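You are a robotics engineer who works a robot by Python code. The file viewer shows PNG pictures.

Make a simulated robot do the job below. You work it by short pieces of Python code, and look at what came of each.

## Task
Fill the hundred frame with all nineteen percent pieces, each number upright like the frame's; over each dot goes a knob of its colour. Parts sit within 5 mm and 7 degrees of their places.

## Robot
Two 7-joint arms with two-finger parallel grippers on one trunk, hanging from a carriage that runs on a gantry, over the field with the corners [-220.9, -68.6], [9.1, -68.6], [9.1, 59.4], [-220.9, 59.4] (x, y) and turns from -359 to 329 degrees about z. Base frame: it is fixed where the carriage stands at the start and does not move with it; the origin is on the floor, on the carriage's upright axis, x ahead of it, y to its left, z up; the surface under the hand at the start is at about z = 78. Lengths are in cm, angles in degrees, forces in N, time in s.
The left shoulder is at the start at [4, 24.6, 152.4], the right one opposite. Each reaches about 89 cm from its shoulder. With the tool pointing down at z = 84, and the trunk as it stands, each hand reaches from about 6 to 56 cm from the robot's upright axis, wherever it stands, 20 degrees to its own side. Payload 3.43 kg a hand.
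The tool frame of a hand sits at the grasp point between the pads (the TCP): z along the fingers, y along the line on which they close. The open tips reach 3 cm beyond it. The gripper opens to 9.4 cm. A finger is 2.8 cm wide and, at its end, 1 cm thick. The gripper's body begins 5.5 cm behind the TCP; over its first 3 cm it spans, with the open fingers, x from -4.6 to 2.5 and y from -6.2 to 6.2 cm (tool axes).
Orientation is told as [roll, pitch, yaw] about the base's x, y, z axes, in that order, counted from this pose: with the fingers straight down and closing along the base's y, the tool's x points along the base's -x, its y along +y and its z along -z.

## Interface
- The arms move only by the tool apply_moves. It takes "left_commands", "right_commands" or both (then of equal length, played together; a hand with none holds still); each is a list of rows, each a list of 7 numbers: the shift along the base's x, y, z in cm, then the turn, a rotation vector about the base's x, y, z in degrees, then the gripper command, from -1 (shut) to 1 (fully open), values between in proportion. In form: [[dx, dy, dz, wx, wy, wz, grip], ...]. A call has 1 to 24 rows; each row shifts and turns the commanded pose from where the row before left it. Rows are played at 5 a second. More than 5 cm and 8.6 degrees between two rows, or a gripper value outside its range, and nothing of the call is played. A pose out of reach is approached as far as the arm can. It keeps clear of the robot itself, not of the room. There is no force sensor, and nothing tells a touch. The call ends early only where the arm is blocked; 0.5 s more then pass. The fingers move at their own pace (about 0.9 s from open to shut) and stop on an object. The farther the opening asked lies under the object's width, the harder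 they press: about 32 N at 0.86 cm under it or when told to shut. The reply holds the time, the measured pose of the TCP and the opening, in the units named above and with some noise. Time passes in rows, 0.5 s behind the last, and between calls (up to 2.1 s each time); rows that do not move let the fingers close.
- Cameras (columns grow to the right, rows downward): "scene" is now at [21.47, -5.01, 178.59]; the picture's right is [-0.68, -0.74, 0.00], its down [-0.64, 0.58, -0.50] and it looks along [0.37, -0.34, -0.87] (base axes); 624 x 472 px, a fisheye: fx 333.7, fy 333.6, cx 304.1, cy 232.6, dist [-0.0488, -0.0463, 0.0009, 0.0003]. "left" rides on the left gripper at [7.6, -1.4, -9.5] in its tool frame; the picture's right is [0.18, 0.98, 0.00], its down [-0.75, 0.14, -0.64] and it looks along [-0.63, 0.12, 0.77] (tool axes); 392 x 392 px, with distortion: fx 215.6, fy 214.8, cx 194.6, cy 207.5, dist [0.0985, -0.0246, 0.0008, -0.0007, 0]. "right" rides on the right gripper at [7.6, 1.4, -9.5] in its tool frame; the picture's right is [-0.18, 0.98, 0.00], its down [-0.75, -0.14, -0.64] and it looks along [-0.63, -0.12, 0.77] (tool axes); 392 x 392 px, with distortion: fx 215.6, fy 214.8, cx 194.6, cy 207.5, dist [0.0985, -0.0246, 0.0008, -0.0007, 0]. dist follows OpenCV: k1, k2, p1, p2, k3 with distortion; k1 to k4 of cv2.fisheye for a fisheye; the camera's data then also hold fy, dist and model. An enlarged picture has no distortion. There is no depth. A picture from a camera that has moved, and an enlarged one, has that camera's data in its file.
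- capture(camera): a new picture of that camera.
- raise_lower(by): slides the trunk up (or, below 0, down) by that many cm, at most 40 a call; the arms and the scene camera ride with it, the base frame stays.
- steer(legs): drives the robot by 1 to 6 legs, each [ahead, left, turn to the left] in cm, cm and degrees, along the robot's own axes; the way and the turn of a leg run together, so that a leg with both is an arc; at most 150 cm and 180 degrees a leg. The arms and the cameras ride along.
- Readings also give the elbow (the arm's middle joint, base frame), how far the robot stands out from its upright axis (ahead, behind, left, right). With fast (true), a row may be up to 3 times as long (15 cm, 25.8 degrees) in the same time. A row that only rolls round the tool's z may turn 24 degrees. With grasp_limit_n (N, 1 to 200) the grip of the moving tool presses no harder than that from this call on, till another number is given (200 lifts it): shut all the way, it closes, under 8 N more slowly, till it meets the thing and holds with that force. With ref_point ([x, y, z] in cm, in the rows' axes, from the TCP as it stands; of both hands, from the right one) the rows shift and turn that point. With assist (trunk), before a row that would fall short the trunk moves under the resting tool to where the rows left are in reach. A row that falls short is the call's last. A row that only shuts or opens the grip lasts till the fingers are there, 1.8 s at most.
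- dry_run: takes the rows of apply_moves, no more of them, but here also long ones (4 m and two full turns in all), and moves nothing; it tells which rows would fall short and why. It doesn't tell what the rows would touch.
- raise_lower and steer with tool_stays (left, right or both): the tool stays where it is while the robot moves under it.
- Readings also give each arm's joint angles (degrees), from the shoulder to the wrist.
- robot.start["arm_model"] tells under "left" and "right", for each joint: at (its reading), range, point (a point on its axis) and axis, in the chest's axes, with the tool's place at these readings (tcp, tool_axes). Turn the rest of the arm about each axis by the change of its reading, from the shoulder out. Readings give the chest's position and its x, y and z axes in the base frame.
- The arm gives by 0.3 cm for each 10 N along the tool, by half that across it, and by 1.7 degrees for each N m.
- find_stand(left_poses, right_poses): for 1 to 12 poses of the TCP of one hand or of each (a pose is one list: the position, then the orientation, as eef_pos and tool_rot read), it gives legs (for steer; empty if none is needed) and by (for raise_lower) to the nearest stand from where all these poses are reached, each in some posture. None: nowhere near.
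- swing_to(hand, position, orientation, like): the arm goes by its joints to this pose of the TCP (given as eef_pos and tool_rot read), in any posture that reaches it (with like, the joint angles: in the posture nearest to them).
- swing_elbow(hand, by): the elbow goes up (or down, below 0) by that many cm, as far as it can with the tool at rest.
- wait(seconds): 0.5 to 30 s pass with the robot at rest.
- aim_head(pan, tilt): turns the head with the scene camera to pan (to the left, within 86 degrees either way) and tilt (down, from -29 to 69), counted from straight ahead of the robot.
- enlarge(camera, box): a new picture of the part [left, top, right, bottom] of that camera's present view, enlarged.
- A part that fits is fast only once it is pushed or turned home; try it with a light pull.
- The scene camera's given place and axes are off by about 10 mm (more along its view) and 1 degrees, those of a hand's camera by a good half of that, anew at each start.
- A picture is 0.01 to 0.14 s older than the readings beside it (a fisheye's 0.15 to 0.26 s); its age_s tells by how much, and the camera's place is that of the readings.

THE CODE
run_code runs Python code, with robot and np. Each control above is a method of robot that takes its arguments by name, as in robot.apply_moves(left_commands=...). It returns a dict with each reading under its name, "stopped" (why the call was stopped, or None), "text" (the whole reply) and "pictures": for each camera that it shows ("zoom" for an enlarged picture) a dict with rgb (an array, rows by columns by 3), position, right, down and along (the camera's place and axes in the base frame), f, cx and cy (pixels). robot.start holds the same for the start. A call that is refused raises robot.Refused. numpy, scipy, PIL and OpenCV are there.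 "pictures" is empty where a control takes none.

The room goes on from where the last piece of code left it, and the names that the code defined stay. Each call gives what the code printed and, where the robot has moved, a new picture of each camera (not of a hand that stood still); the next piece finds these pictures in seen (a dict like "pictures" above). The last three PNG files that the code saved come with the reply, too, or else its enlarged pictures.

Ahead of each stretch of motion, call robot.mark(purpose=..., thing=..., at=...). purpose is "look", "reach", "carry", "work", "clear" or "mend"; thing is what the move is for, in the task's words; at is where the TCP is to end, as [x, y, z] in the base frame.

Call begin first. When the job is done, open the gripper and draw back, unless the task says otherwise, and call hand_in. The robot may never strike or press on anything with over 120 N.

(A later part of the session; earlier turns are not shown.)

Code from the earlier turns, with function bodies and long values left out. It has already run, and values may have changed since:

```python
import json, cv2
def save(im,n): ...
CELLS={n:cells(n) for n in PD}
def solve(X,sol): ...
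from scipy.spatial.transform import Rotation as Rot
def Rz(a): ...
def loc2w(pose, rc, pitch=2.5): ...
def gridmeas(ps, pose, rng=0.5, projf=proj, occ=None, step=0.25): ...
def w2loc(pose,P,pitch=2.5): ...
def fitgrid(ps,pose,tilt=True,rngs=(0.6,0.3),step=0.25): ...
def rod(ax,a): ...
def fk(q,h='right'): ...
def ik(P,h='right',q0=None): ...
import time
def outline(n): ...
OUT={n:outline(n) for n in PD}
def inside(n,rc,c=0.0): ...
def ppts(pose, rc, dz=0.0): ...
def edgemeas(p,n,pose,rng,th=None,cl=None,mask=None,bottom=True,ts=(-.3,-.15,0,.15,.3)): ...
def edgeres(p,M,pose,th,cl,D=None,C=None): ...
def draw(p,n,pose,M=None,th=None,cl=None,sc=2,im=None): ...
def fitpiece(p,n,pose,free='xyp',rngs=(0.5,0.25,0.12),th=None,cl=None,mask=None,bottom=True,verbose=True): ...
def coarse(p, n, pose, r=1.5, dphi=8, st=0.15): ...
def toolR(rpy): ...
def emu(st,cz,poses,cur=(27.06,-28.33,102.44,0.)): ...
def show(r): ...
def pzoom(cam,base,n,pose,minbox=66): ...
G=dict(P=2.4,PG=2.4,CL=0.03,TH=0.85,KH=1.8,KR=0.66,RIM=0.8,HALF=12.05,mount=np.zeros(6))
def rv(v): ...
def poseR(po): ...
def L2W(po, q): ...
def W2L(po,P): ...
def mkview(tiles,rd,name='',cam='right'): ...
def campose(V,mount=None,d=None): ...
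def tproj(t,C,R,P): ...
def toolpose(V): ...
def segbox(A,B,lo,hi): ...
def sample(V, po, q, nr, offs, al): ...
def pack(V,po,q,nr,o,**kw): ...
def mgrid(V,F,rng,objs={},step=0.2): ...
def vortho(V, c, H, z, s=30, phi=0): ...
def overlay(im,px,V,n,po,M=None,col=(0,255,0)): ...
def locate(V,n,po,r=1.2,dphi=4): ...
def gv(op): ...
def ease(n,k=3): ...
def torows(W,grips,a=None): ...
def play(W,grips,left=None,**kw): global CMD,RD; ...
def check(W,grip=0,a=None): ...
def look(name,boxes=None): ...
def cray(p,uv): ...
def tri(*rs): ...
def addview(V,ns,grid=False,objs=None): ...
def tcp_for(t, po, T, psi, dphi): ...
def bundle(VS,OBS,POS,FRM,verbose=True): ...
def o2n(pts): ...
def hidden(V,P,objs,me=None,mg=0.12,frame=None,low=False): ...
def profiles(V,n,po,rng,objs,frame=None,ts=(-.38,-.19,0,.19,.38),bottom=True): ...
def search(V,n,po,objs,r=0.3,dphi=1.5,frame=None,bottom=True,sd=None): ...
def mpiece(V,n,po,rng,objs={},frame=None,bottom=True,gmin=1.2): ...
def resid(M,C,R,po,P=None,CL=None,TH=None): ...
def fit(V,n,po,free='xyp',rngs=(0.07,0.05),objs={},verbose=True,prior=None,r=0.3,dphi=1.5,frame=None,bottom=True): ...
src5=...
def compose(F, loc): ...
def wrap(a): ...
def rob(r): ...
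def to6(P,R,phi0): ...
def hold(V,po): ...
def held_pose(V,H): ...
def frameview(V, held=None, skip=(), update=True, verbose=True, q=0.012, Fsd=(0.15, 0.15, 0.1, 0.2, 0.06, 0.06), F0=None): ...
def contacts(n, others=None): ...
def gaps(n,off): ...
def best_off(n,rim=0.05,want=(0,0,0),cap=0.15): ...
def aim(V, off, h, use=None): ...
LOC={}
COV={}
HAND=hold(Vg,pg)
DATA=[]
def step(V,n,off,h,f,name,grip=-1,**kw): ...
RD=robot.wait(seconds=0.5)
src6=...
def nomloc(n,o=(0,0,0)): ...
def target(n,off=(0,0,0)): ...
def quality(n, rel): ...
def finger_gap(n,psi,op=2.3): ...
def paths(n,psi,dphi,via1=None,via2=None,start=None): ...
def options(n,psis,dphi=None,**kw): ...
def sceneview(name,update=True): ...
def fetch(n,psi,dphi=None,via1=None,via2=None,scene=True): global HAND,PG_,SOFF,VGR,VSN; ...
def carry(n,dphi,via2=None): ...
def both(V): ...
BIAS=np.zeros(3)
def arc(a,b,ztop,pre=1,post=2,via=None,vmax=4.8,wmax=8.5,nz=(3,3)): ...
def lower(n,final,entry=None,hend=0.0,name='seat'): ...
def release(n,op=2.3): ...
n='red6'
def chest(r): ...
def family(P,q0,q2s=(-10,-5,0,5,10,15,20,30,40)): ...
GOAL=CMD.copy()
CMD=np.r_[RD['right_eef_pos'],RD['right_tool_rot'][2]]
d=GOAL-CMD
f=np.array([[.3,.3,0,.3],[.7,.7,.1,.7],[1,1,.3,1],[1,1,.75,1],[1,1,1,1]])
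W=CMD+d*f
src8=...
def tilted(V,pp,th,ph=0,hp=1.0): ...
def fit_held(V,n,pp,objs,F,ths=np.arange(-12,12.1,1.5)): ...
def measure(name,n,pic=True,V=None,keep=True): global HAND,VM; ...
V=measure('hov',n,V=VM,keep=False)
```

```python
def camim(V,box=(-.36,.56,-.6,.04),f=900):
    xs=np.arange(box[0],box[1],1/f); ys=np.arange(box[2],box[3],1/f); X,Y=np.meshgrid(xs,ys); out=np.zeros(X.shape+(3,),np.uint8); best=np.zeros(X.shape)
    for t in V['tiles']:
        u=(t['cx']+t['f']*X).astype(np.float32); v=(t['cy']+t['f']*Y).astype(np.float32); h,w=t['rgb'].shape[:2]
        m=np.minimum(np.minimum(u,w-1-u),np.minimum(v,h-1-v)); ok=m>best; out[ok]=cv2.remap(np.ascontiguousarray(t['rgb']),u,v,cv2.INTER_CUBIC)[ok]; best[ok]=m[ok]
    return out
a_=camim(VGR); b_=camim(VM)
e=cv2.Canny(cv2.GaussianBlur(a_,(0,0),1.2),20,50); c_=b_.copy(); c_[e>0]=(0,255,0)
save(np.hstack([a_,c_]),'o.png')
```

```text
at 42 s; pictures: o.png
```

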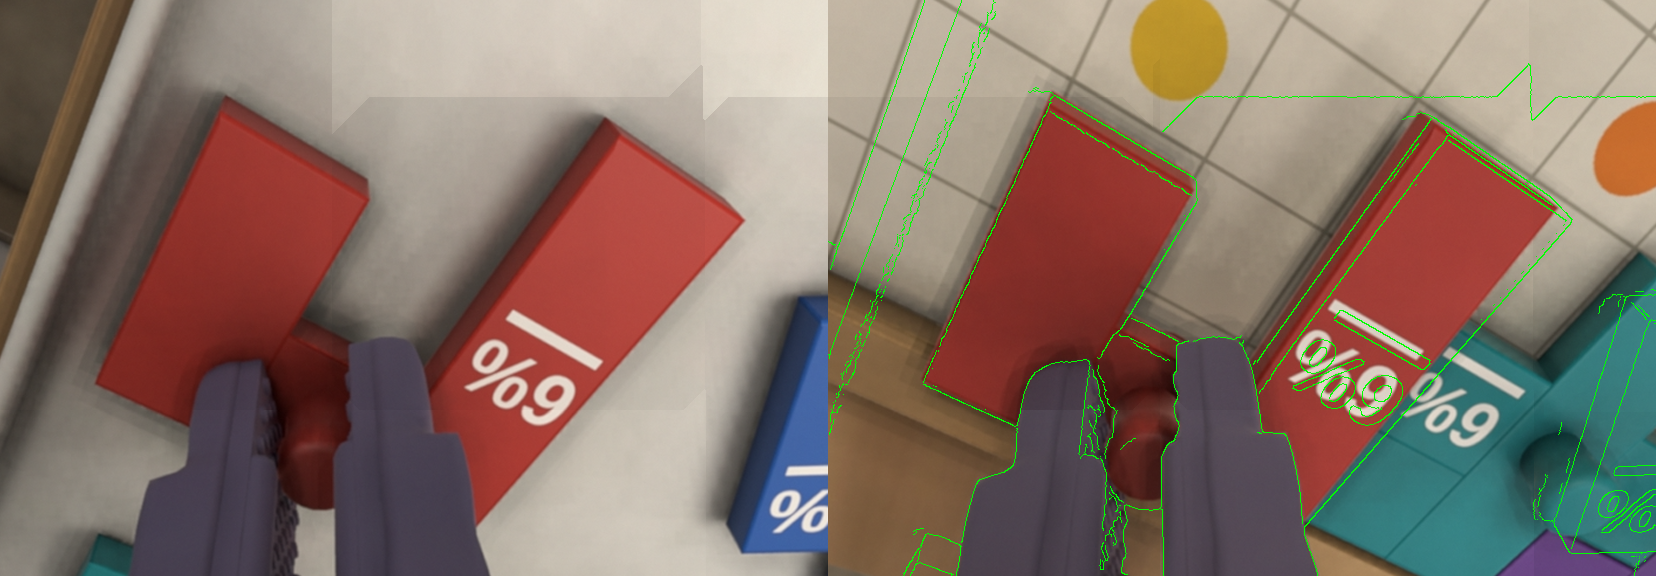

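```python
src9=r'''
def camim(V,box=(-.36,.56,-.6,.04),f=900):
    xs=np.arange(box[0],box[1],1/f); ys=np.arange(box[2],box[3],1/f); X,Y=np.meshgrid(xs,ys); out=np.zeros(X.shape+(3,),np.uint8); best=np.zeros(X.shape)
    for t in V['tiles']:
        u=(t['cx']+t['f']*X).astype(np.float32); v=(t['cy']+t['f']*Y).astype(np.float32); h,w=t['rgb'].shape[:2]
        m=np.minimum(np.minimum(u,w-1-u),np.minimum(v,h-1-v)); ok=m>best; out[ok]=cv2.remap(np.ascontiguousarray(t['rgb']),u,v,cv2.INTER_CUBIC)[ok]; best[ok]=m[ok]
    return out
def wide(V,n,pp,objs,F,sd=(1.5,3.5,1.2,.05,.02,.05)):
    box=(-.8,.8,-.85,.3); f=700; im=camim(V,box,f).astype(np.float32); l=im.mean(2,keepdims=True); im=np.concatenate([(im-l)*1.5,l*.35],2)
    S=profiles(V,n,pp,0.05,objs,F,ts=(-.4,-.27,-.13,0,.13,.27,.4)); C,R=campose(V); T,Rt=toolpose(V); piv=L2W(pp,[0,0,1.0])
    P=L2W(pp,S['q'])-piv; tn=np.stack([-S['nr'][:,1],S['nr'][:,0],0*S['nr'][:,0]],1)
    pr=lambda W:(lambda x:(x[...,:2]/x[...,2:]-[box[0],box[2]])*f)((W-C)@R)
    t=pr(L2W(pp,S['q']+tn*.1))-pr(L2W(pp,S['q'])); t/=np.linalg.norm(t,axis=1)[:,None]; nx,ny=-t[:,1],t[:,0]
    rng=np.random.default_rng(0); sd=np.array(sd); mu=np.zeros(6); cov=np.diag(sd**2); X=None
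    for sg in (4,3,2.5,2,2,1.5,1.5,1.2):
        b=cv2.GaussianBlur(im,(0,0),sg); gx=cv2.Sobel(b,cv2.CV_32F,1,0)/8; gy=cv2.Sobel(b,cv2.CV_32F,0,1)/8; J=np.stack([(gx*gx).sum(2),(gx*gy).sum(2),(gy*gy).sum(2)],2)
        X=np.vstack([np.zeros((1,6)),rng.multivariate_normal(mu,cov,5000)]+([X[o[:50]]] if X is not None else []))
        Rs=Rot.from_rotvec(np.radians(X[:,:3])@Rt.T).as_matrix(); uv=pr(np.einsum('kij,nj->kni',Rs,P)+piv+(X[:,3:]@Rt.T)[:,None]).astype(np.float32)
        j=cv2.remap(J,uv[...,0],uv[...,1],cv2.INTER_LINEAR); g=np.sqrt(np.maximum(j[...,0]*nx*nx+2*j[...,1]*nx*ny+j[...,2]*ny*ny,0))*sg
        sc=(g/(g+12)).mean(1)-0.002*((X/sd)**2).sum(1); o=np.argsort(-sc); mu=X[o[:60]].mean(0); cov=np.cov(X[o[:60]].T)*1.5+np.diag(sd**2)*1e-4
    x=X[o[0]]; Rr=rv(Rt@x[:3])
    return to6(piv+Rr@(pp[:3]-piv)+Rt@x[3:],Rr@poseR(pp),pp[3]),x,sc[o[0]],sc[0]
def fit_held(V,n,pp,objs,F):
    p2,M2=fit(V,n,pp,'xyzp',objs=objs,r=0.1,dphi=1.,frame=F,prior=(.05,.05,.015,.4,1,1),verbose=False)
    p,x,s1,s0=wide(V,n,pp,objs,F)
    ph,M=fit(V,n,p,'xyzpab',rngs=(0.05,0.05),objs=objs,r=0,frame=F,prior=(.04,.04,.03,.5,.8,.8),verbose=False)
    good=lambda M:np.sum(np.exp(-(M['r']/.015)**2))
    if good(M2)>=good(M)*0.95: return p2,M2,0
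    print('   moved in the hand (about tool x,y,z; shift)',x.round(2),'score %.3f vs %.3f'%(s1,s0))
    return ph,M,round(float(np.linalg.norm(x[:2])),1)
'''
exec(src9); t0=time.time(); V=measure('hov',n,V=VM,keep=False); print(V['M']['sd'],time.time()-t0)
```

```text
frame [-0.018 -0.061  0.058 -0.038 -0.005 -0.058] sd [0.003 0.002 0.006 0.015] | grid 113/1.00; purple5 38/0.92 [0.51 0.13 0.31]; teal6 40/0.97 [0.51 0.18 0.1 ]
   moved in the hand (about tool x,y,z; shift) [ 2.15 -3.87  0.1   0.11 -0.    0.1 ] score 0.576 vs 0.254
red6 rigid (dr,dc,h mm; deg) [ 0.68  2.07 12.56  0.02] seen [-0.09  2.48 11.43 -0.07] n 68 inl 1.00 th 4.4 tilt [3.99 0.38] corners 7.5..12.8 gaps {'rim': 0.16, 'teal6': 2.82}
[0.00430844 0.004998   0.0111494  0.064088   0.18984835 0.16524033] 6.072361946105957
at 42 s; pictures: o.png
```

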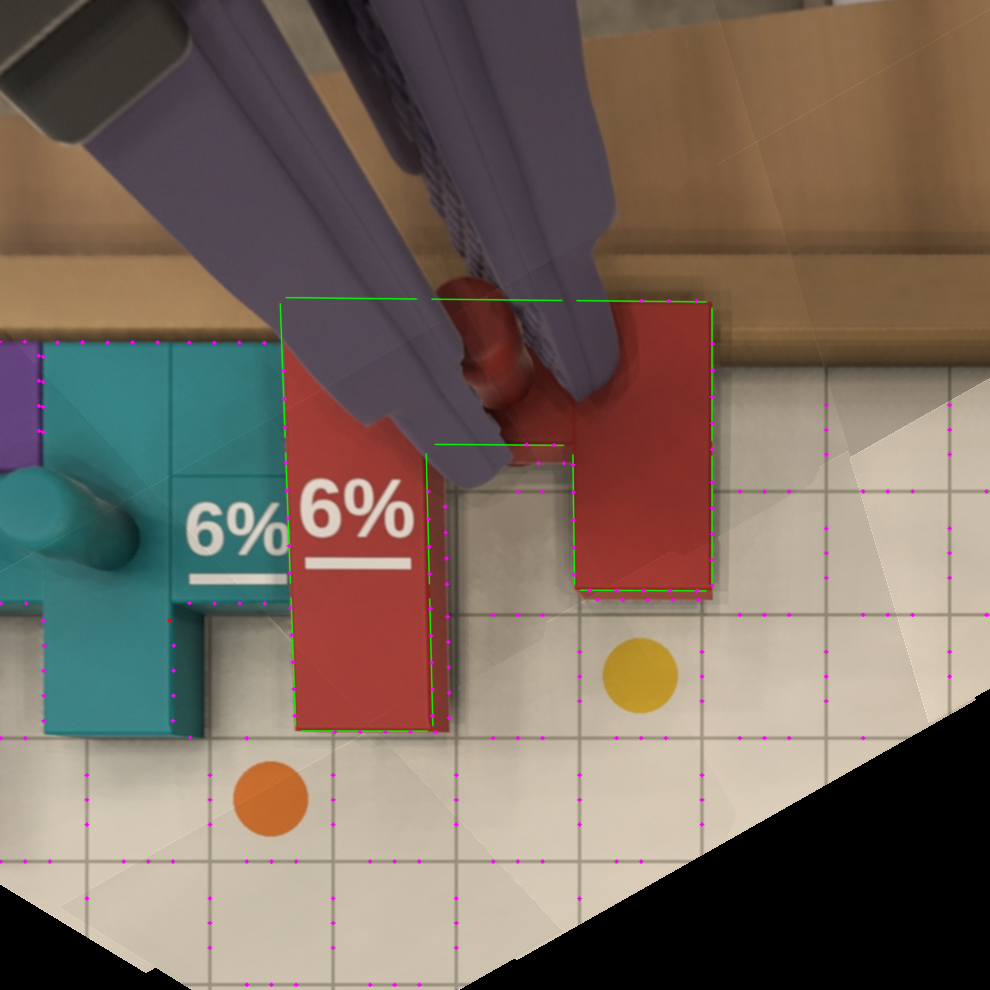

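```python
src10=r'''
def lower(n,final,entry=None,hend=-0.02,name='seat',mix=0.5):
    V=VM; entry=best_off(n) if entry is None else np.array(entry,float); final=np.array(final,float)
    tl=np.hypot(*(V['ph'][4:]-V['pp'][4:]))>1.0
    u1=V['rel'].copy(); u2=V['rel'].copy()
    if tl: u2[:3]=V['rel0'][:3]; u1[:3]=V['rel'][:3]*(1-mix)+mix*u2[:3]; u1[2]=u2[2]
    W=[aim(V,entry,min(u1[2],1.2),u1),aim(V,entry,0.9,u1),aim(V,entry,0.55,u1),aim(V,(entry+final)/2,0.35,(u1+u2)/2),aim(V,final,0.2,u2),aim(V,final,hend,u2)]
    play(W,-1); V2=measure(name+'_'+n,n,keep=False); e=V2['rel']-np.r_[final[:2],hend,final[2]]; DATA.append((n,name,e)); print('   miss',(e*[10,10,10,1]).round(2)); return V2
'''
exec(src10)
V=lower(n,[0.01,0.0,0],entry=[0.1,0.12,0])
```

```text
None t 43.2 R [55.52, -0.99, 83.71] [0.3, 0.0, 122.5] open 1.23 q [24.4, -11.2, -30.4, 54.3, -19.5, -80.5, -61.8] el [31.18, -25.51, 111.32] chest [8.52, -12.61, 140.35]
   cmd [ 55.62  -1.13  83.72 122.61] err [-0.1   0.14 -0.01 -0.11]
frame [ 0.157 -0.011  0.047  0.076 -0.008 -0.013] sd [0.003 0.002 0.006 0.016] | grid 100/1.00; purple5 29/0.83 [0.52 0.09 0.28]; teal6 49/0.78 [0.52 0.24 0.06]
   moved in the hand (about tool x,y,z; shift) [ 0.45 -1.35 -0.12  0.11 -0.    0.08] score 0.559 vs 0.219
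red6 rigid (dr,dc,h mm; deg) [-0.6  -0.77  0.62  0.02] seen [-0.18 -0.27 -0.38  0.26] n 68 inl 1.00 th 1.4 tilt [0.59 0.65] corners -1.1..0.2 gaps {'rim': -0.05, 'teal6': 0.06}
   miss [-0.28 -0.27 -0.18  0.26]
at 43 s; pictures: scene, right, o.png
```

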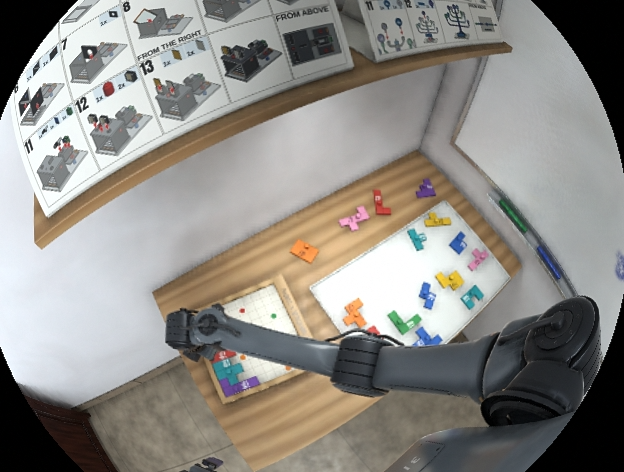

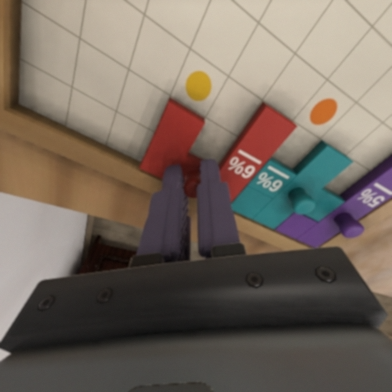

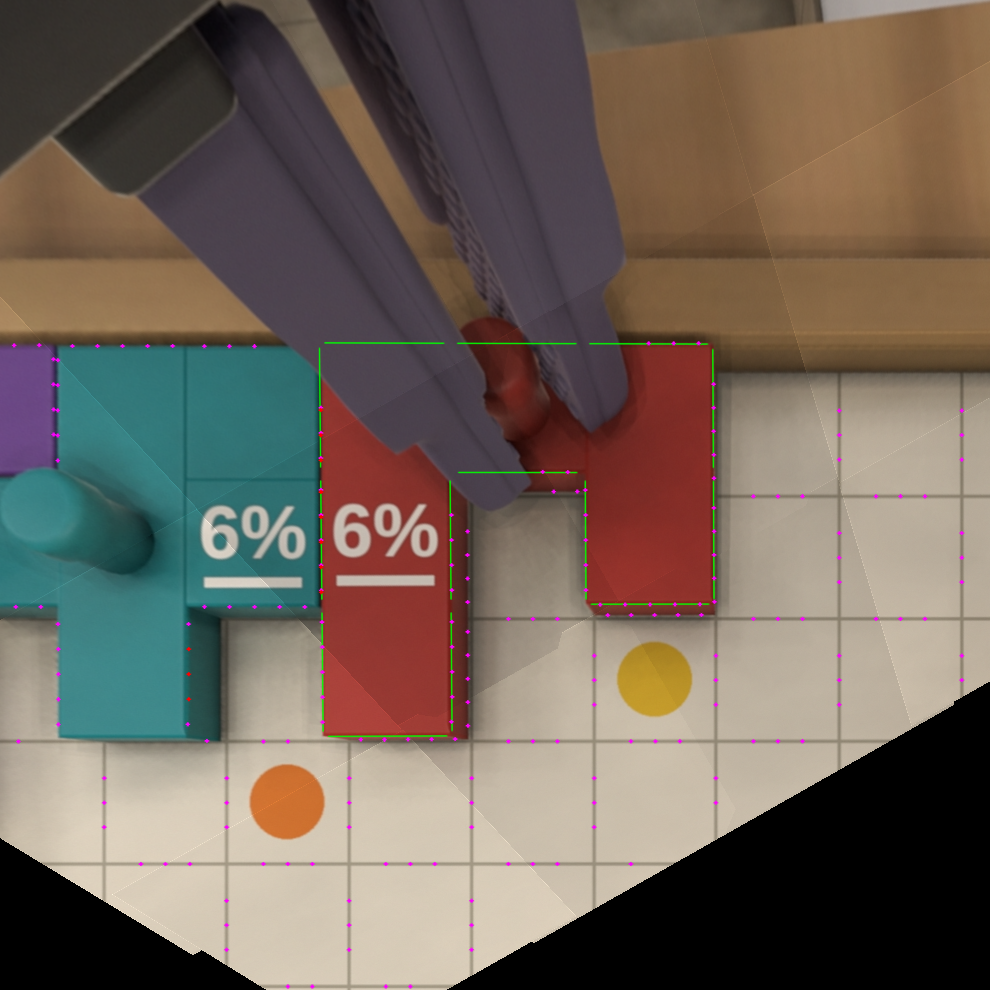

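```python
release('red6'); GRIP=3.27
src11=r'''
def carry(n,dphi,via2=None):
    V=VGR; po=PG_; T,_=toolpose(V); name='%s %s%% piece'%(n[:-1],n[-1])
    off=best_off(n); t=target(n,off); t[2]+=1.45; d=dphi+wrap(t[3]-po[3]-dphi)
    goal=np.r_[t[:3]-Rz(d)@(po[:3]-T)+BIAS,CMD[3]+d]; mid=(CMD[:2]+goal[:2])/2
    for via,vm in ((via2,4.8),(mid+[5,0],4.8),(mid+[9,0],4.8),(mid+[-4,0],4.8),(via2,3.5),(mid+[6,0],3.5),(mid+[13,0],4.8)):
        W=arc(CMD,goal,88.2,pre=1,post=2,via=via,vmax=vm,wmax=8.5)
        if len(W)==25: W=np.delete(W,-2,0)
        c=check(W,-1)
        if c=='ok': break
        print('   via',via,vm,c[:120])
    assert c=='ok','no way found'
    robot.mark(purpose='carry',thing=name,at=[float(goal[0]),float(goal[1]),float(goal[2]-1.45)])
    play(W,-1); V=measure('hov_'+n,n,keep=False); print('best offset',(best_off(n)*[10,10,1]).round(2),gaps(n,best_off(n)))
    both(V)
'''
exec(src11)
options('teal5',[-15,15,40])
```

```text
None t 44.1 R [55.66, -1.19, 83.52] [0.1, 0.1, 123.0] open 2.33 q [24.5, -11.1, -30.4, 53.9, -19.7, -80.2, -62.1] el [31.18, -25.51, 111.32] chest [8.52, -12.6, 140.35]
   cmd [ 55.62  -1.13  83.72 122.61] err [ 0.04 -0.06 -0.2   0.39]
teal5 pick -15 place 67 rows 22 22 q 0.14 n 41 fingers 4.0 | 8 ok
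teal5 pick 15 place 97 rows 22 22 q 0.13 n 43 fingers 4.1 | 8 ok
teal5 pick 40 place 122 rows 22 22 q 0.14 n 42 fingers 3.9 | 8 ok
at 44 s; pictures: scene, right
```

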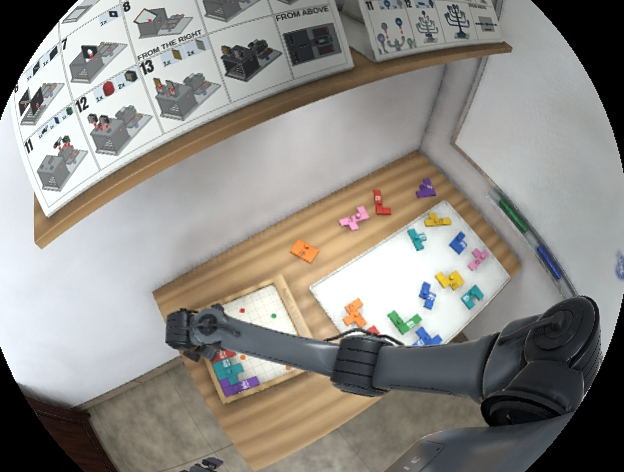

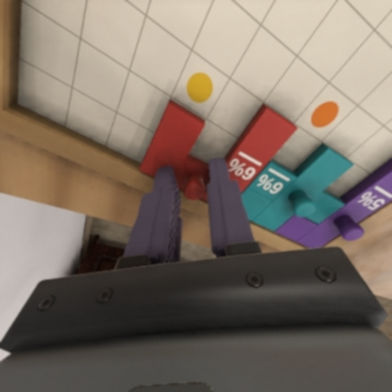

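```python
s_=src6[src6.index('def fetch'):src6.index('def carry')]
s_=s_.replace("    robot.mark(purpose='reach'","""    mid=(CMD[:2]+W1[-1,:2])/2
    for via in (via1,mid+[6,0],mid+[12,0],mid+[-4,0]):
        W1,W2=paths(n,psi,dphi,via,via2); c=check(W1)
        if c=='ok': break
        print('   via',via,c[:120])
    assert c=='ok','no way to the piece'
    robot.mark(purpose='reach'""",1)
exec(s_); SRC_FETCH=s_
n='teal5'; fetch(n,15)
```

```text
None t 50.3 R [27.75, -71.48, 82.51] [0.0, 0.1, 15.4] open 1.2 q [1.5, -1.8, 77.0, 88.5, 33.7, -86.6, -116.6] el [18.22, -38.04, 106.56] chest [8.52, -12.62, 140.34]
   cmd [ 27.75 -71.47  82.48  15.  ] err [-0.   -0.01  0.03  0.4 ]
teal5    n= 62 [ 27.859 -71.568  79.243  -2.277   0.      0.   ] med 0.0030 inl 1.00 sd [0.005 0.003 0.009 0.056]
in hand [-0.077  0.034  3.384] moved [ 0.11 -0.09  0.03 -2.61] inl 1.00 n 62
frame [-0.041 -0.008  0.063  0.007  0.129 -0.003] sd [0.004 0.001 0.014 0.007] | grid 429/0.92; purple5 60/0.75 [0.39 0.42 0.53]; teal6 49/0.92 [0.48 0.13 0.08]; red6 69/0.84 [-0.13  0.07  0.52]
None t 55.3 R [62.84, -1.81, 85.0] [0.2, -0.1, 100.2] open 1.2 q [34.8, -16.5, -21.8, 38.1, 0.7, -76.3, -64.5] el [35.25, -21.91, 115.77] chest [8.52, -12.59, 140.31]
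   cmd [62.85 -2.08 85.12 99.98] err [-0.01  0.27 -0.12  0.22]
frame [-0.025 -0.126  0.041  0.007 -0.008 -0.036] sd [0.004 0.004 0.01  0.03 ] | grid 70/1.00; teal6 17/0.88 [0.52 0.16 0.01]; red6 54/0.74 [-0.04  0.16  0.52]
teal5 rigid (dr,dc,h mm; deg) [-2.15 -0.15 14.27  0.17] seen [-2.14 -0.2  14.33  0.2 ] n 62 inl 1.00 th 0 tilt [0.09 0.07] corners 14.2..14.4 gaps {'rim': -1.98, 'red6': 0.03}
best offset [0.19 0.2  0.22] {'rim': -0.04, 'red6': 0.44}
at 55 s; pictures: scene, right, o.png
```

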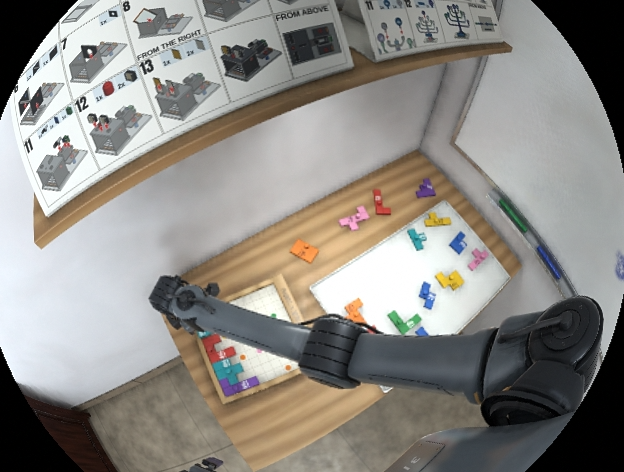

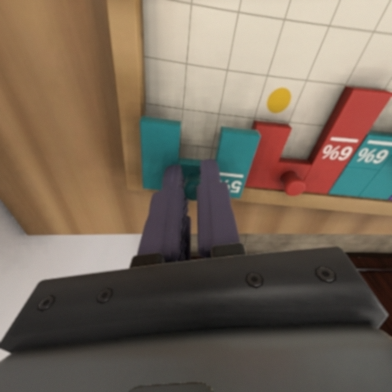

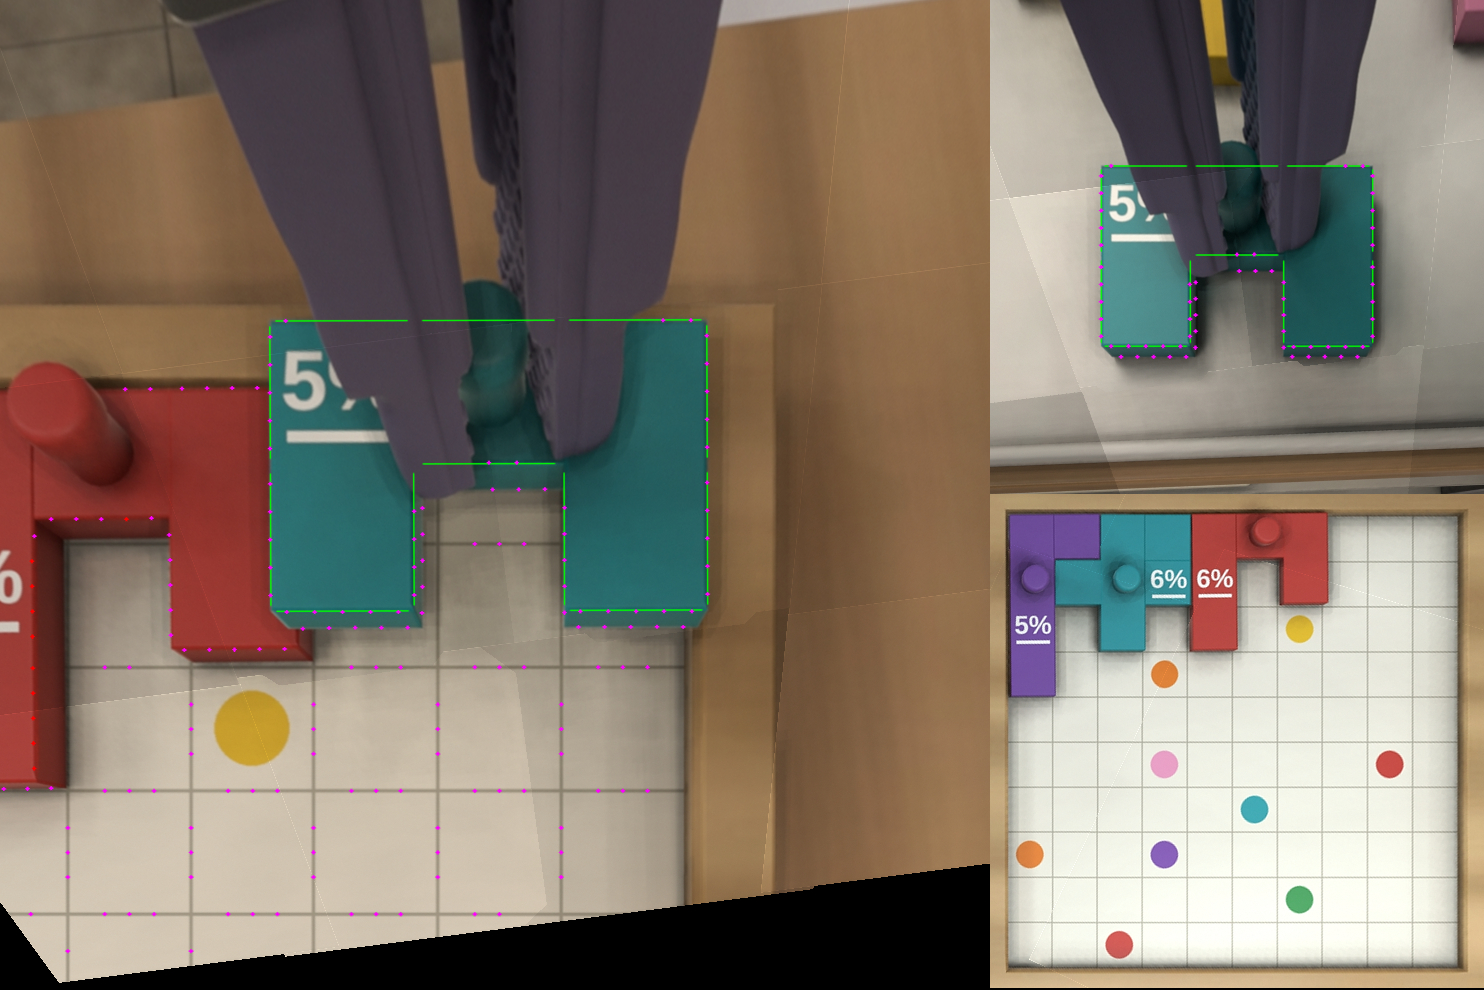

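```python
V=lower(n,[0.0,0.01,0.05],entry=[0.07,0.03,0.1])
```

```text
None t 56.7 R [62.94, -2.16, 83.42] [0.3, -0.1, 100.1] open 1.2 q [36.2, -16.7, -21.1, 33.3, 0.3, -72.9, -64.5] el [35.93, -21.93, 116.26] chest [8.48, -12.62, 140.32]
   cmd [62.85 -2.3  83.66 99.83] err [ 0.09  0.14 -0.24  0.27]
frame [-0.031 -0.085  0.039 -0.057 -0.021 -0.01 ] sd [0.004 0.004 0.01  0.031] | grid 64/1.00; teal6 17/0.76 [ 0.54  0.25 -0.07]; red6 55/0.84 [0.04 0.2  0.5 ]
   moved in the hand (about tool x,y,z; shift) [-0.1  -0.15 -0.03  0.02  0.   -0.03] score 0.571 vs 0.567
teal5 rigid (dr,dc,h mm; deg) [ 2.    0.45 -0.5   0.12] seen [ 2.12  0.46 -0.1   0.15] n 62 inl 1.00 th 0.2 tilt [0.18 0.25] corners -0.4..0.1 gaps {'rim': -0.27, 'red6': 0.63}
   miss [2.12 0.36 0.1  0.1 ]
at 57 s; pictures: scene, right, o.png
```

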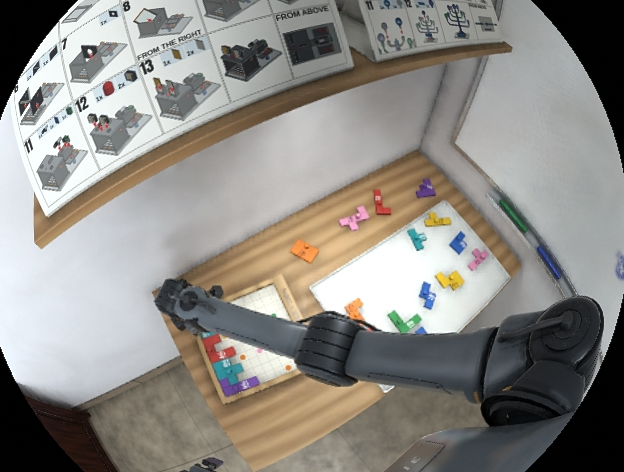

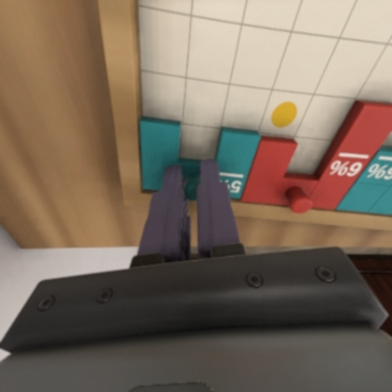

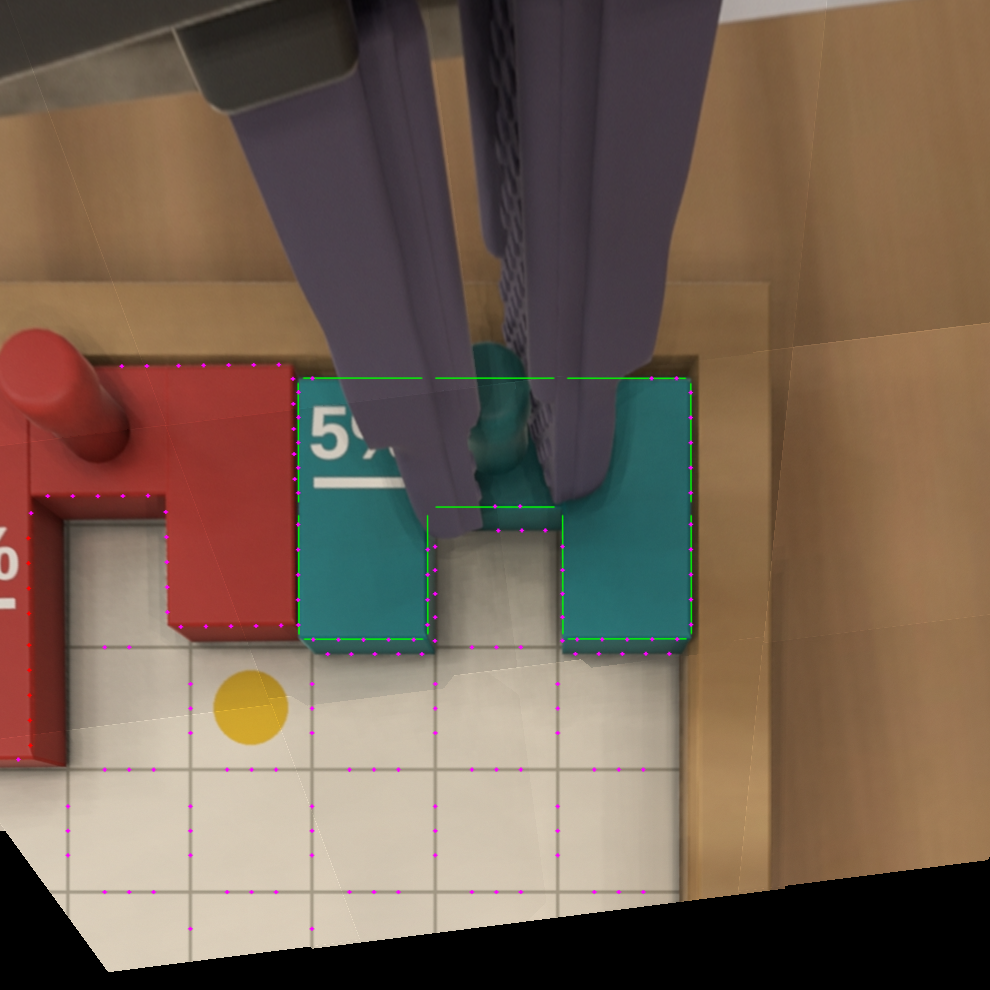

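```python
def nudge(n,final,h=0.02,name='nudge'):
    V=VM; g=aim(V,np.array(final,float),h); play([(CMD+g)/2,g,g],-1); V2=measure(name+'_'+n,n,keep=False)
    print('   miss',((V2['rel']-np.r_[final[:2],h,final[2]])*[10,10,10,1]).round(2)); return V2
V=nudge(n,[-0.02,0.01,0.05])
```

```text
None t 57.4 R [62.94, -2.15, 83.42] [0.3, 0.0, 100.1] open 1.19 q [36.3, -16.8, -21.2, 33.2, 0.4, -72.9, -64.4] el [35.93, -21.93, 116.26] chest [8.63, -12.6, 140.41]
   cmd [62.85 -2.06 83.69 99.73] err [ 0.09 -0.09 -0.27  0.37]
frame [-0.033 -0.088  0.044 -0.05  -0.027 -0.01 ] sd [0.004 0.004 0.01  0.031] | grid 64/1.00; teal6 17/0.76 [ 0.56  0.35 -0.15]; red6 55/0.78 [0.1  0.25 0.51]
   moved in the hand (about tool x,y,z; shift) [-0.08 -0.33 -0.01  0.02  0.   -0.03] score 0.570 vs 0.565
teal5 rigid (dr,dc,h mm; deg) [ 1.98  0.47 -0.56  0.08] seen [ 2.08  0.48 -0.15  0.09] n 62 inl 1.00 th 0.3 tilt [0.16 0.22] corners -0.4..0.0 gaps {'rim': -0.25, 'red6': 0.56}
   miss [ 2.28  0.38 -0.35  0.04]
at 57 s; pictures: scene, o.png
```

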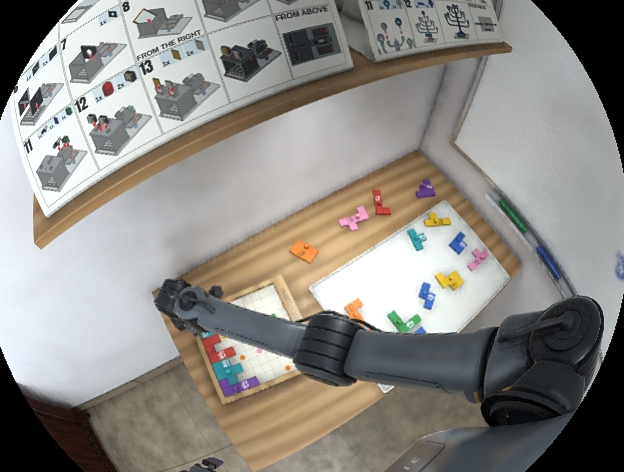

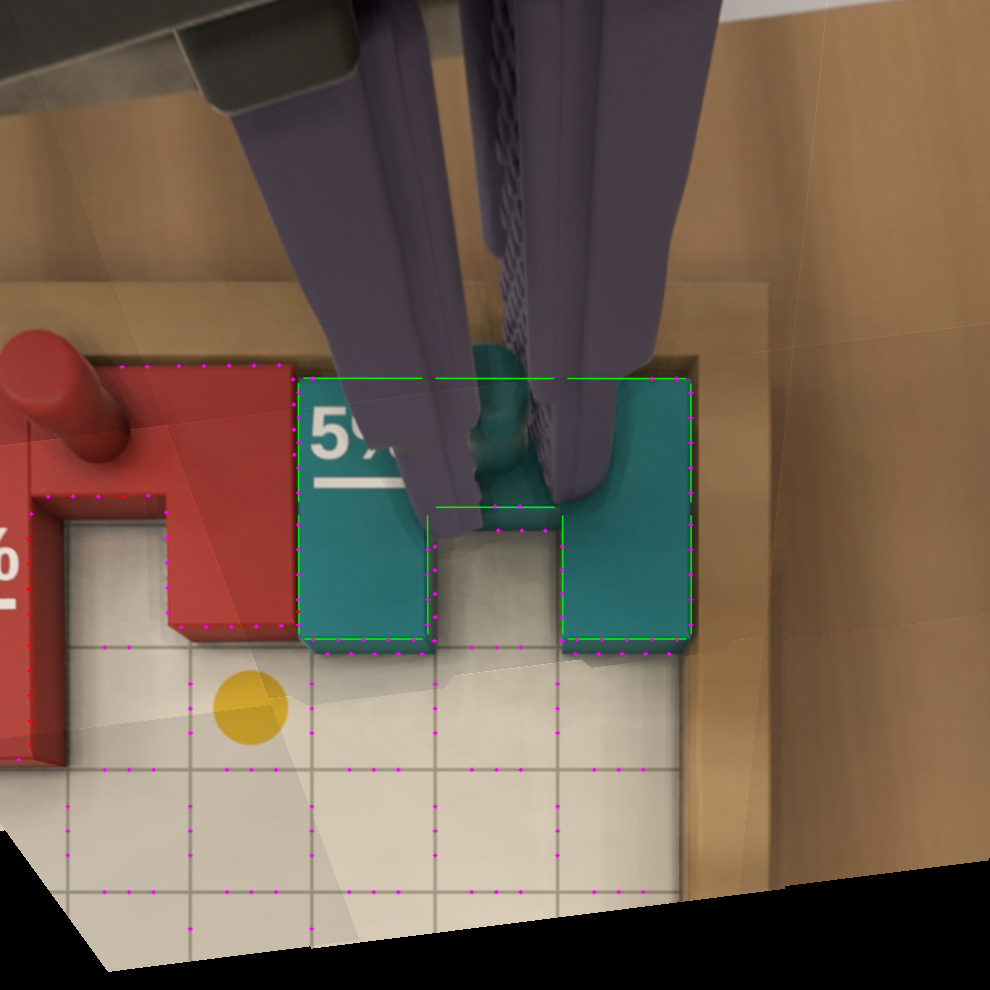

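```python
play([CMD+[0,0,.12,0],CMD+[0,0,.22,0],CMD+[0,0,.22,0]],-1); V=measure('n2',n,keep=False,pic=False); save(np.zeros((8,8,3),np.uint8),'o.png')
```

```text
None t 58.4 R [62.92, -2.15, 83.74] [-0.1, 0.0, 99.8] open 1.2 q [36.1, -16.8, -21.3, 33.7, 0.6, -73.1, -64.1] el [35.88, -21.95, 116.06] chest [8.46, -12.43, 140.47]
   cmd [62.85 -2.06 83.91 99.73] err [ 0.07 -0.09 -0.17  0.07]
frame [-0.111 -0.226 -0.026  0.017 -0.016 -0.021] sd [0.004 0.004 0.01  0.034] | grid 60/1.00; teal6 19/0.79 [ 0.56  0.47 -0.21]; red6 60/0.83 [0.09 0.27 0.48]
   moved in the hand (about tool x,y,z; shift) [ 0.02 -0.43  0.02  0.02  0.   -0.03] score 0.580 vs 0.576
teal5 rigid (dr,dc,h mm; deg) [-0.45  0.35  0.86 -0.27] seen [-0.4   0.38  1.23 -0.3 ] n 62 inl 1.00 th 0.4 tilt [0.35 0.  ] corners 1.0..1.3 gaps {'rim': -0.29, 'red6': 0.21}
at 58 s; pictures: scene, o.png
```

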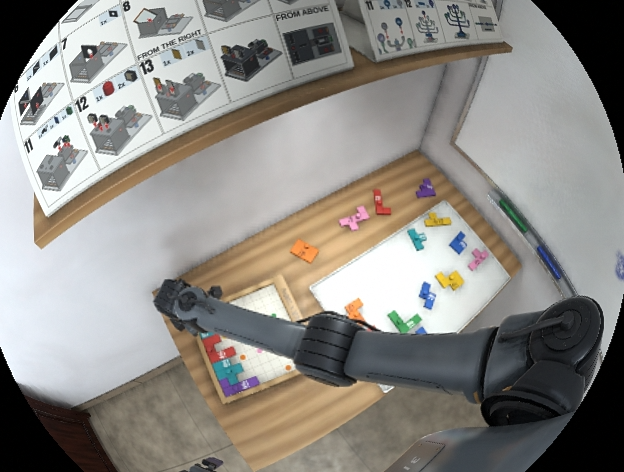

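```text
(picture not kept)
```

```python
src12=r'''
def release(n,op=2.3,shift=None):
    V=VM; h=V['rel'][2]; assert -0.15<h<0.4 and V['zs'].max()<0.65,'not seated'
    g=CMD.copy(); g[2]-=max(h,0)
    if shift is not None: g[:3]+=poseR(V['F'])@np.r_[shift,0]
    if h>0.05: play([g],-1)
    robot.mark(purpose='clear',thing='%s %s%% piece'%(n[:-1],n[-1]),at=[float(CMD[0]),float(CMD[1]),87.])
    play([CMD],gv(op)); LOC[n]=V['rel'][[0,1,3]].copy(); COV[n]=np.diag([.03,.03,.3])**2
    assert RD['right_opening']>1.9
def lower(n,final,entry=None,hend=0.2,name='seat',mix=0.5):
    V=VM; entry=best_off(n) if entry is None else np.array(entry,float); final=np.array(final,float)
    tl=np.hypot(*(V['ph'][4:]-V['pp'][4:]))>1.0
    u1=V['rel'].copy(); u2=V['rel'].copy()
    if tl: u2[:3]=V['rel0'][:3]; u1[:3]=V['rel'][:3]*(1-mix)+mix*u2[:3]; u1[2]=u2[2]
    W=[aim(V,entry,min(u1[2],1.3),u1),aim(V,entry,1.05,u1),aim(V,entry,0.75,u1),aim(V,entry,0.45,u1),aim(V,final,0.3,u2),aim(V,final,hend,u2),aim(V,final,hend,u2)]
    play(W,-1); V2=measure(name+'_'+n,n,keep=False); e=V2['rel']-np.r_[final[:2],hend,final[2]]; DATA.append((n,name,e)); print('   miss',(e*[10,10,10,1]).round(2)); return V2
'''
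exec(src12)
s_=src11.replace("    play(W,-1); V=measure","    play(np.vstack([W,W[-1],W[-1]]),-1); V=measure"); exec(s_); SRC_CARRY=s_
s_=src5[src5.index('def frameview'):src5.index('OWN=')]; SRC_FV=s_
s_=src8[src8.index('def measure'):].replace("F=frameview(V,{n:pp},skip=(n,))","F=frameview(V,{n:pp},skip=(n,),update=name.startswith('hov'))"); exec(s_); SRC_MEAS=s_
LOC['teal6']=np.array([.05,.013,.08]); COV['teal6']=np.diag([.02,.02,.2])**2
release('teal5')
options('blue4',[-45,-25,-60])
```

```text
None t 58.7 R [62.85, -2.09, 83.54] [0.0, 0.0, 99.8] open 1.2 q [36.3, -16.9, -21.2, 33.1, 0.6, -72.8, -64.0] el [35.65, -21.95, 116.43] chest [8.45, -12.43, 140.48]
   cmd [62.85 -2.06 83.79 99.73] err [ 0.   -0.03 -0.25  0.07]
None t 59.7 R [62.86, -2.07, 83.56] [0.0, 0.0, 99.8] open 2.29 q [36.3, -16.9, -21.2, 33.2, 0.6, -72.8, -64.0] el [35.65, -21.95, 116.43] chest [8.45, -12.43, 140.48]
   cmd [62.85 -2.06 83.79 99.73] err [ 0.01 -0.01 -0.23  0.07]
blue4 pick -45 place 96 rows 23 23 q 0.30 n 23 fingers 2.6 | 8 ok
blue4 pick -25 place 116 rows 21 23 q 0.26 n 25 fingers 2.0 | 7 ok
blue4 pick -60 place 81 rows 24 23 q 0.43 n 20 fingers 2.7 | 8 ok
at 60 s; pictures: scene, right
```

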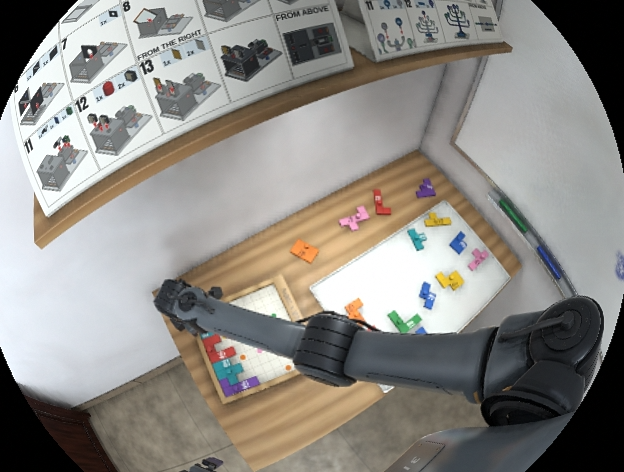

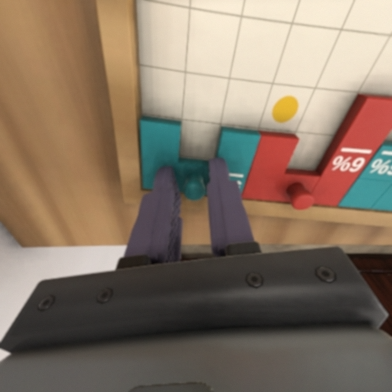

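```python
n='blue4'; options(n,[10]); fetch(n,10)
```

```text
blue4 pick 10 place 151 rows 19 23 q 0.18 n 28 fingers 1.6 | 10 ok
None t 64.7 R [36.88, -58.55, 82.53] [0.0, 0.0, 10.2] open 1.22 q [-7.7, -12.2, 53.2, 101.0, 16.6, -86.4, -71.5] el [13.02, -31.76, 106.66] chest [8.46, -12.46, 140.48]
   cmd [ 36.91 -58.44  82.48  10.  ] err [-0.03 -0.11  0.05  0.2 ]
blue4    n= 39 [ 37.15  -58.435  79.299 -56.678   0.      0.   ] med 0.0025 inl 1.00 sd [0.007 0.005 0.017 0.077]
in hand [-0.204  0.029  3.384] moved [0.24 0.   0.09 1.37] inl 0.97 n 39
frame [-0.033 -0.023  0.063  0.009  0.074  0.012] sd [0.004 0.001 0.015 0.007] | grid 402/0.92; purple5 60/0.78 [0.34 0.45 0.53]; teal6 50/0.90 [0.45 0.13 0.09]; red6 69/0.78 [-0.04  0.13  0.49]; teal5 58/0.86 [-0.38  0.17 -0.33]
None t 69.6 R [62.37, -7.01, 84.79] [0.0, 0.2, 149.1] open 1.22 q [29.1, -8.2, -21.5, 51.0, -20.6, -80.3, -96.7] el [34.23, -27.06, 112.74] chest [8.53, -12.55, 140.54]
   cmd [ 62.34  -6.84  85.12 148.89] err [ 0.03 -0.17 -0.33  0.21]
frame [ 0.102 -0.136  0.052 -0.029  0.082  0.018] sd [0.005 0.002 0.005 0.016] | grid 183/1.00; red6 6/1.00 [0.02 0.13 0.54]; teal5 21/1.00 [-0.39  0.25 -0.32]
blue4 rigid (dr,dc,h mm; deg) [ 1.35  0.17 13.09 -0.18] seen [ 1.32  0.21 13.17 -0.28] n 39 inl 1.00 th 0 tilt [-0.12 -0.06] corners 13.1..13.3 gaps {'teal5': 0.35, 'rim': 0.02}
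best offset [ 0.11 -0.02 -0.3 ] {'teal5': 0.57, 'rim': 0.25}
at 70 s; pictures: scene, right, o.png
```

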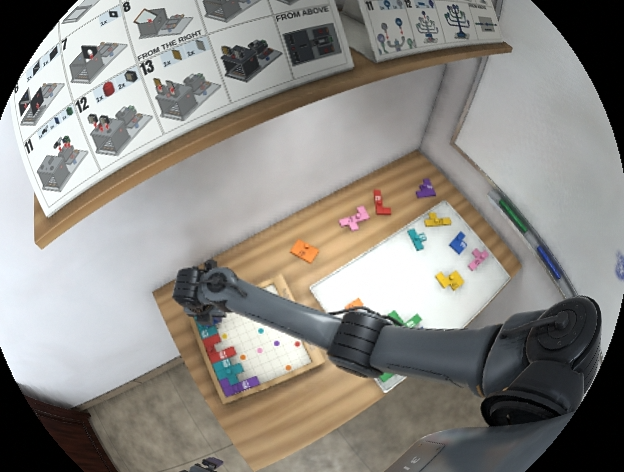

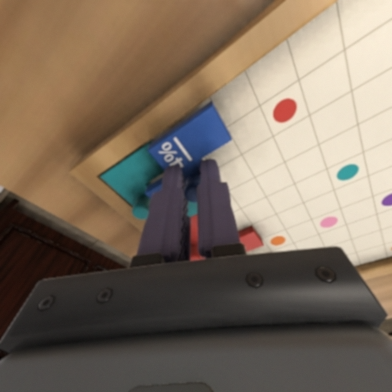

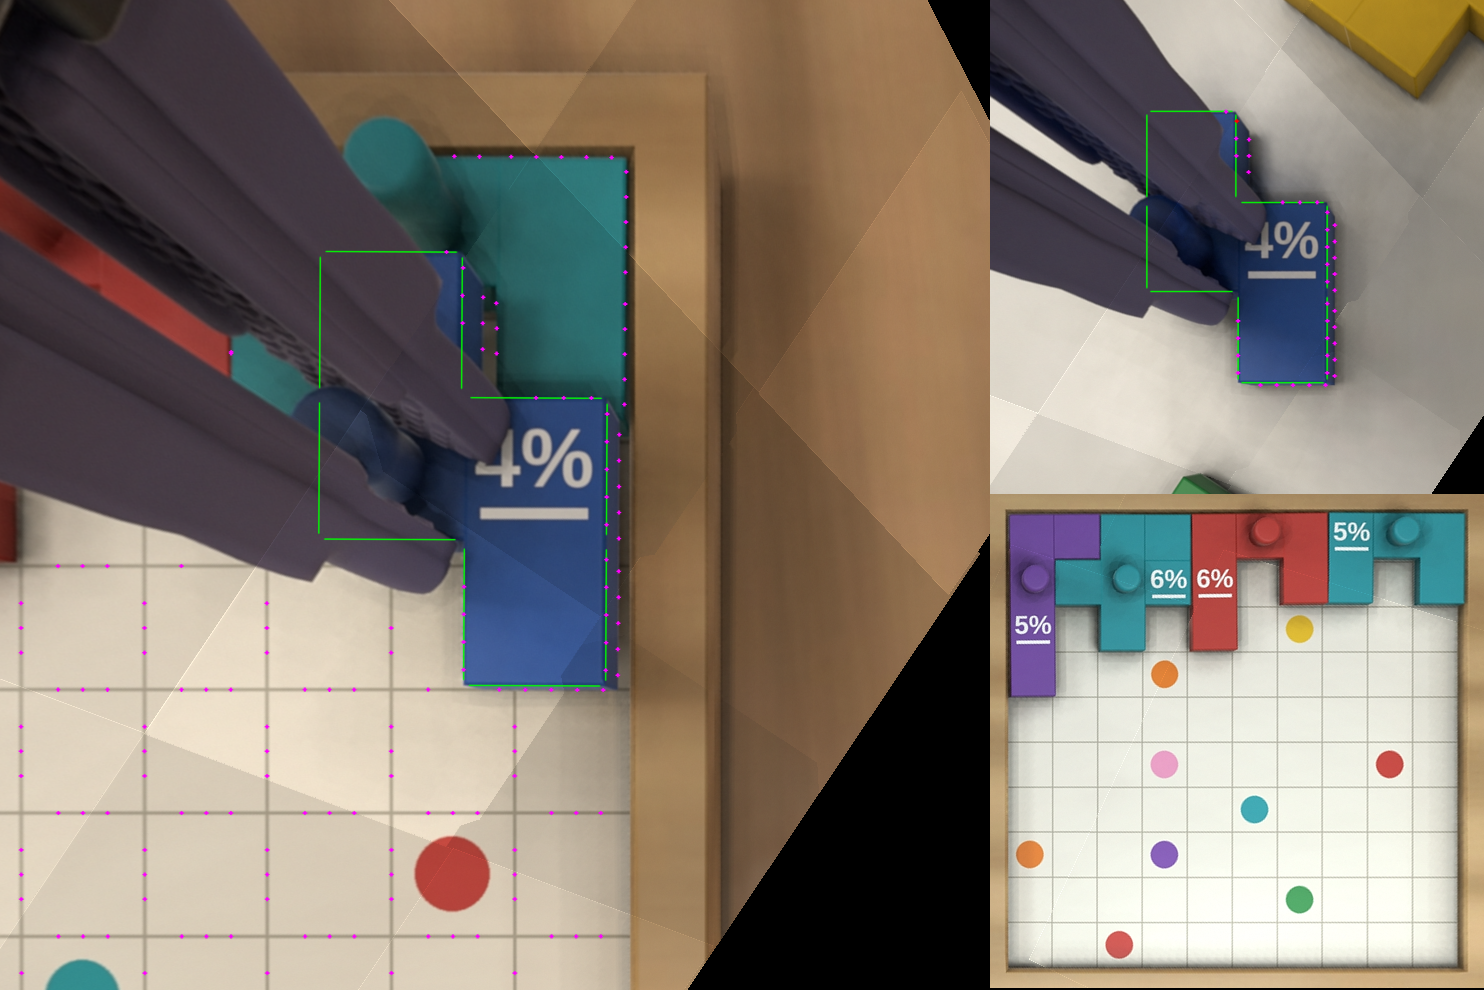

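```python
src13=r'''
def finish(n,final,entry=None,tol=0.075,**kw):
    V=lower(n,final,entry,**kw); final=np.array(final,float)
    assert V['inl']>0.75 and V['zs'].max()<0.55,'check the seat'
    e=V['rel'][[0,1,3]]-final
    if max(abs(e[0]),abs(e[1]))>tol or abs(e[2])>0.9:
        V=nudge(n,final,h=max(0.18,V['rel'][2]))
        e=V['rel'][[0,1,3]]-final
        assert max(abs(e[0]),abs(e[1]))<0.13 and abs(e[2])<1.3,'still off'
    release(n)
'''
exec(src13)
finish(n,[-0.03,0.01,-0.2],[0.08,0.0,-0.25])
options('yellow6',[-20,15,40])
```

```text
None t 71.1 R [62.33, -6.69, 83.7] [0.1, 0.2, 149.1] open 1.22 q [30.4, -8.5, -22.6, 47.0, -19.6, -77.6, -96.8] el [34.42, -26.75, 113.31] chest [8.54, -12.55, 140.53]
   cmd [ 62.35  -6.67  84.   148.97] err [-0.02 -0.02 -0.3   0.13]
frame [-0.076 -0.208  0.069 -0.044  0.06   0.082] sd [0.005 0.002 0.005 0.018] | grid 158/1.00; teal5 20/0.75 [-0.51  0.3  -0.21]
   moved in the hand (about tool x,y,z; shift) [ 0.13 -0.82  0.09 -0.02 -0.02  0.01] score 0.596 vs 0.586
blue4 rigid (dr,dc,h mm; deg) [-1.44  0.14  0.78 -0.16] seen [-2.12 -0.45  0.41 -0.12] n 26 inl 0.96 th 0.8 tilt [-0.    1.22] corners -0.4..0.7 gaps {'teal5': -1.28, 'rim': 0.71}
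   miss [-1.82 -0.55 -1.59  0.08]
None t 71.8 R [62.34, -6.83, 83.75] [0.0, 0.1, 149.1] open 1.22 q [30.4, -8.5, -22.3, 47.2, -19.8, -77.7, -96.9] el [34.42, -26.75, 113.31] chest [8.52, -12.53, 140.54]
   cmd [ 62.38  -6.86  84.14 148.89] err [-0.04  0.03 -0.39  0.21]
frame [ 0.045 -0.094  0.028  0.011  0.035  0.022] sd [0.005 0.002 0.005 0.018] | grid 160/1.00; teal5 20/0.70 [-0.51  0.3  -0.2 ]
blue4 rigid (dr,dc,h mm; deg) [-1.17  0.43  1.82 -0.12] seen [-1.22  0.35  1.83 -0.1 ] n 26 inl 1.00 th 0 tilt [-0.13  0.03] corners 1.7..1.9 gaps {'teal5': -0.39, 'rim': -0.08}
   miss [-0.92  0.25  0.03  0.1 ]
None t 72.3 R [62.38, -6.8, 83.62] [0.1, 0.0, 149.1] open 1.22 q [30.5, -8.5, -22.4, 46.8, -19.8, -77.5, -96.9] el [34.78, -26.66, 113.41] chest [8.51, -12.54, 140.54]
   cmd [ 62.38  -6.86  83.95 148.89] err [ 0.    0.06 -0.33  0.21]
None t 73.1 R [62.4, -6.81, 83.63] [0.2, 0.0, 149.1] open 2.34 q [29.9, -9.0, -21.9, 47.5, -16.5, -78.0, -100.3] el [34.63, -26.79, 113.16] chest [8.54, -12.54, 140.52]
   cmd [ 62.38  -6.86  83.95 148.89] err [ 0.02  0.05 -0.32  0.21]
yellow6 pick -20 place 66 rows 25 20 q 0.12 n 41 fingers 1.7 | 9 ok
yellow6 pick 15 place 101 rows 22 20 q 0.13 n 37 fingers 1.6 | 11 ok
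yellow6 pick 40 place 126 rows 20 20 q 0.15 n 33 fingers 1.6 | 10 ok
at 73 s; pictures: scene, right, o.png
```

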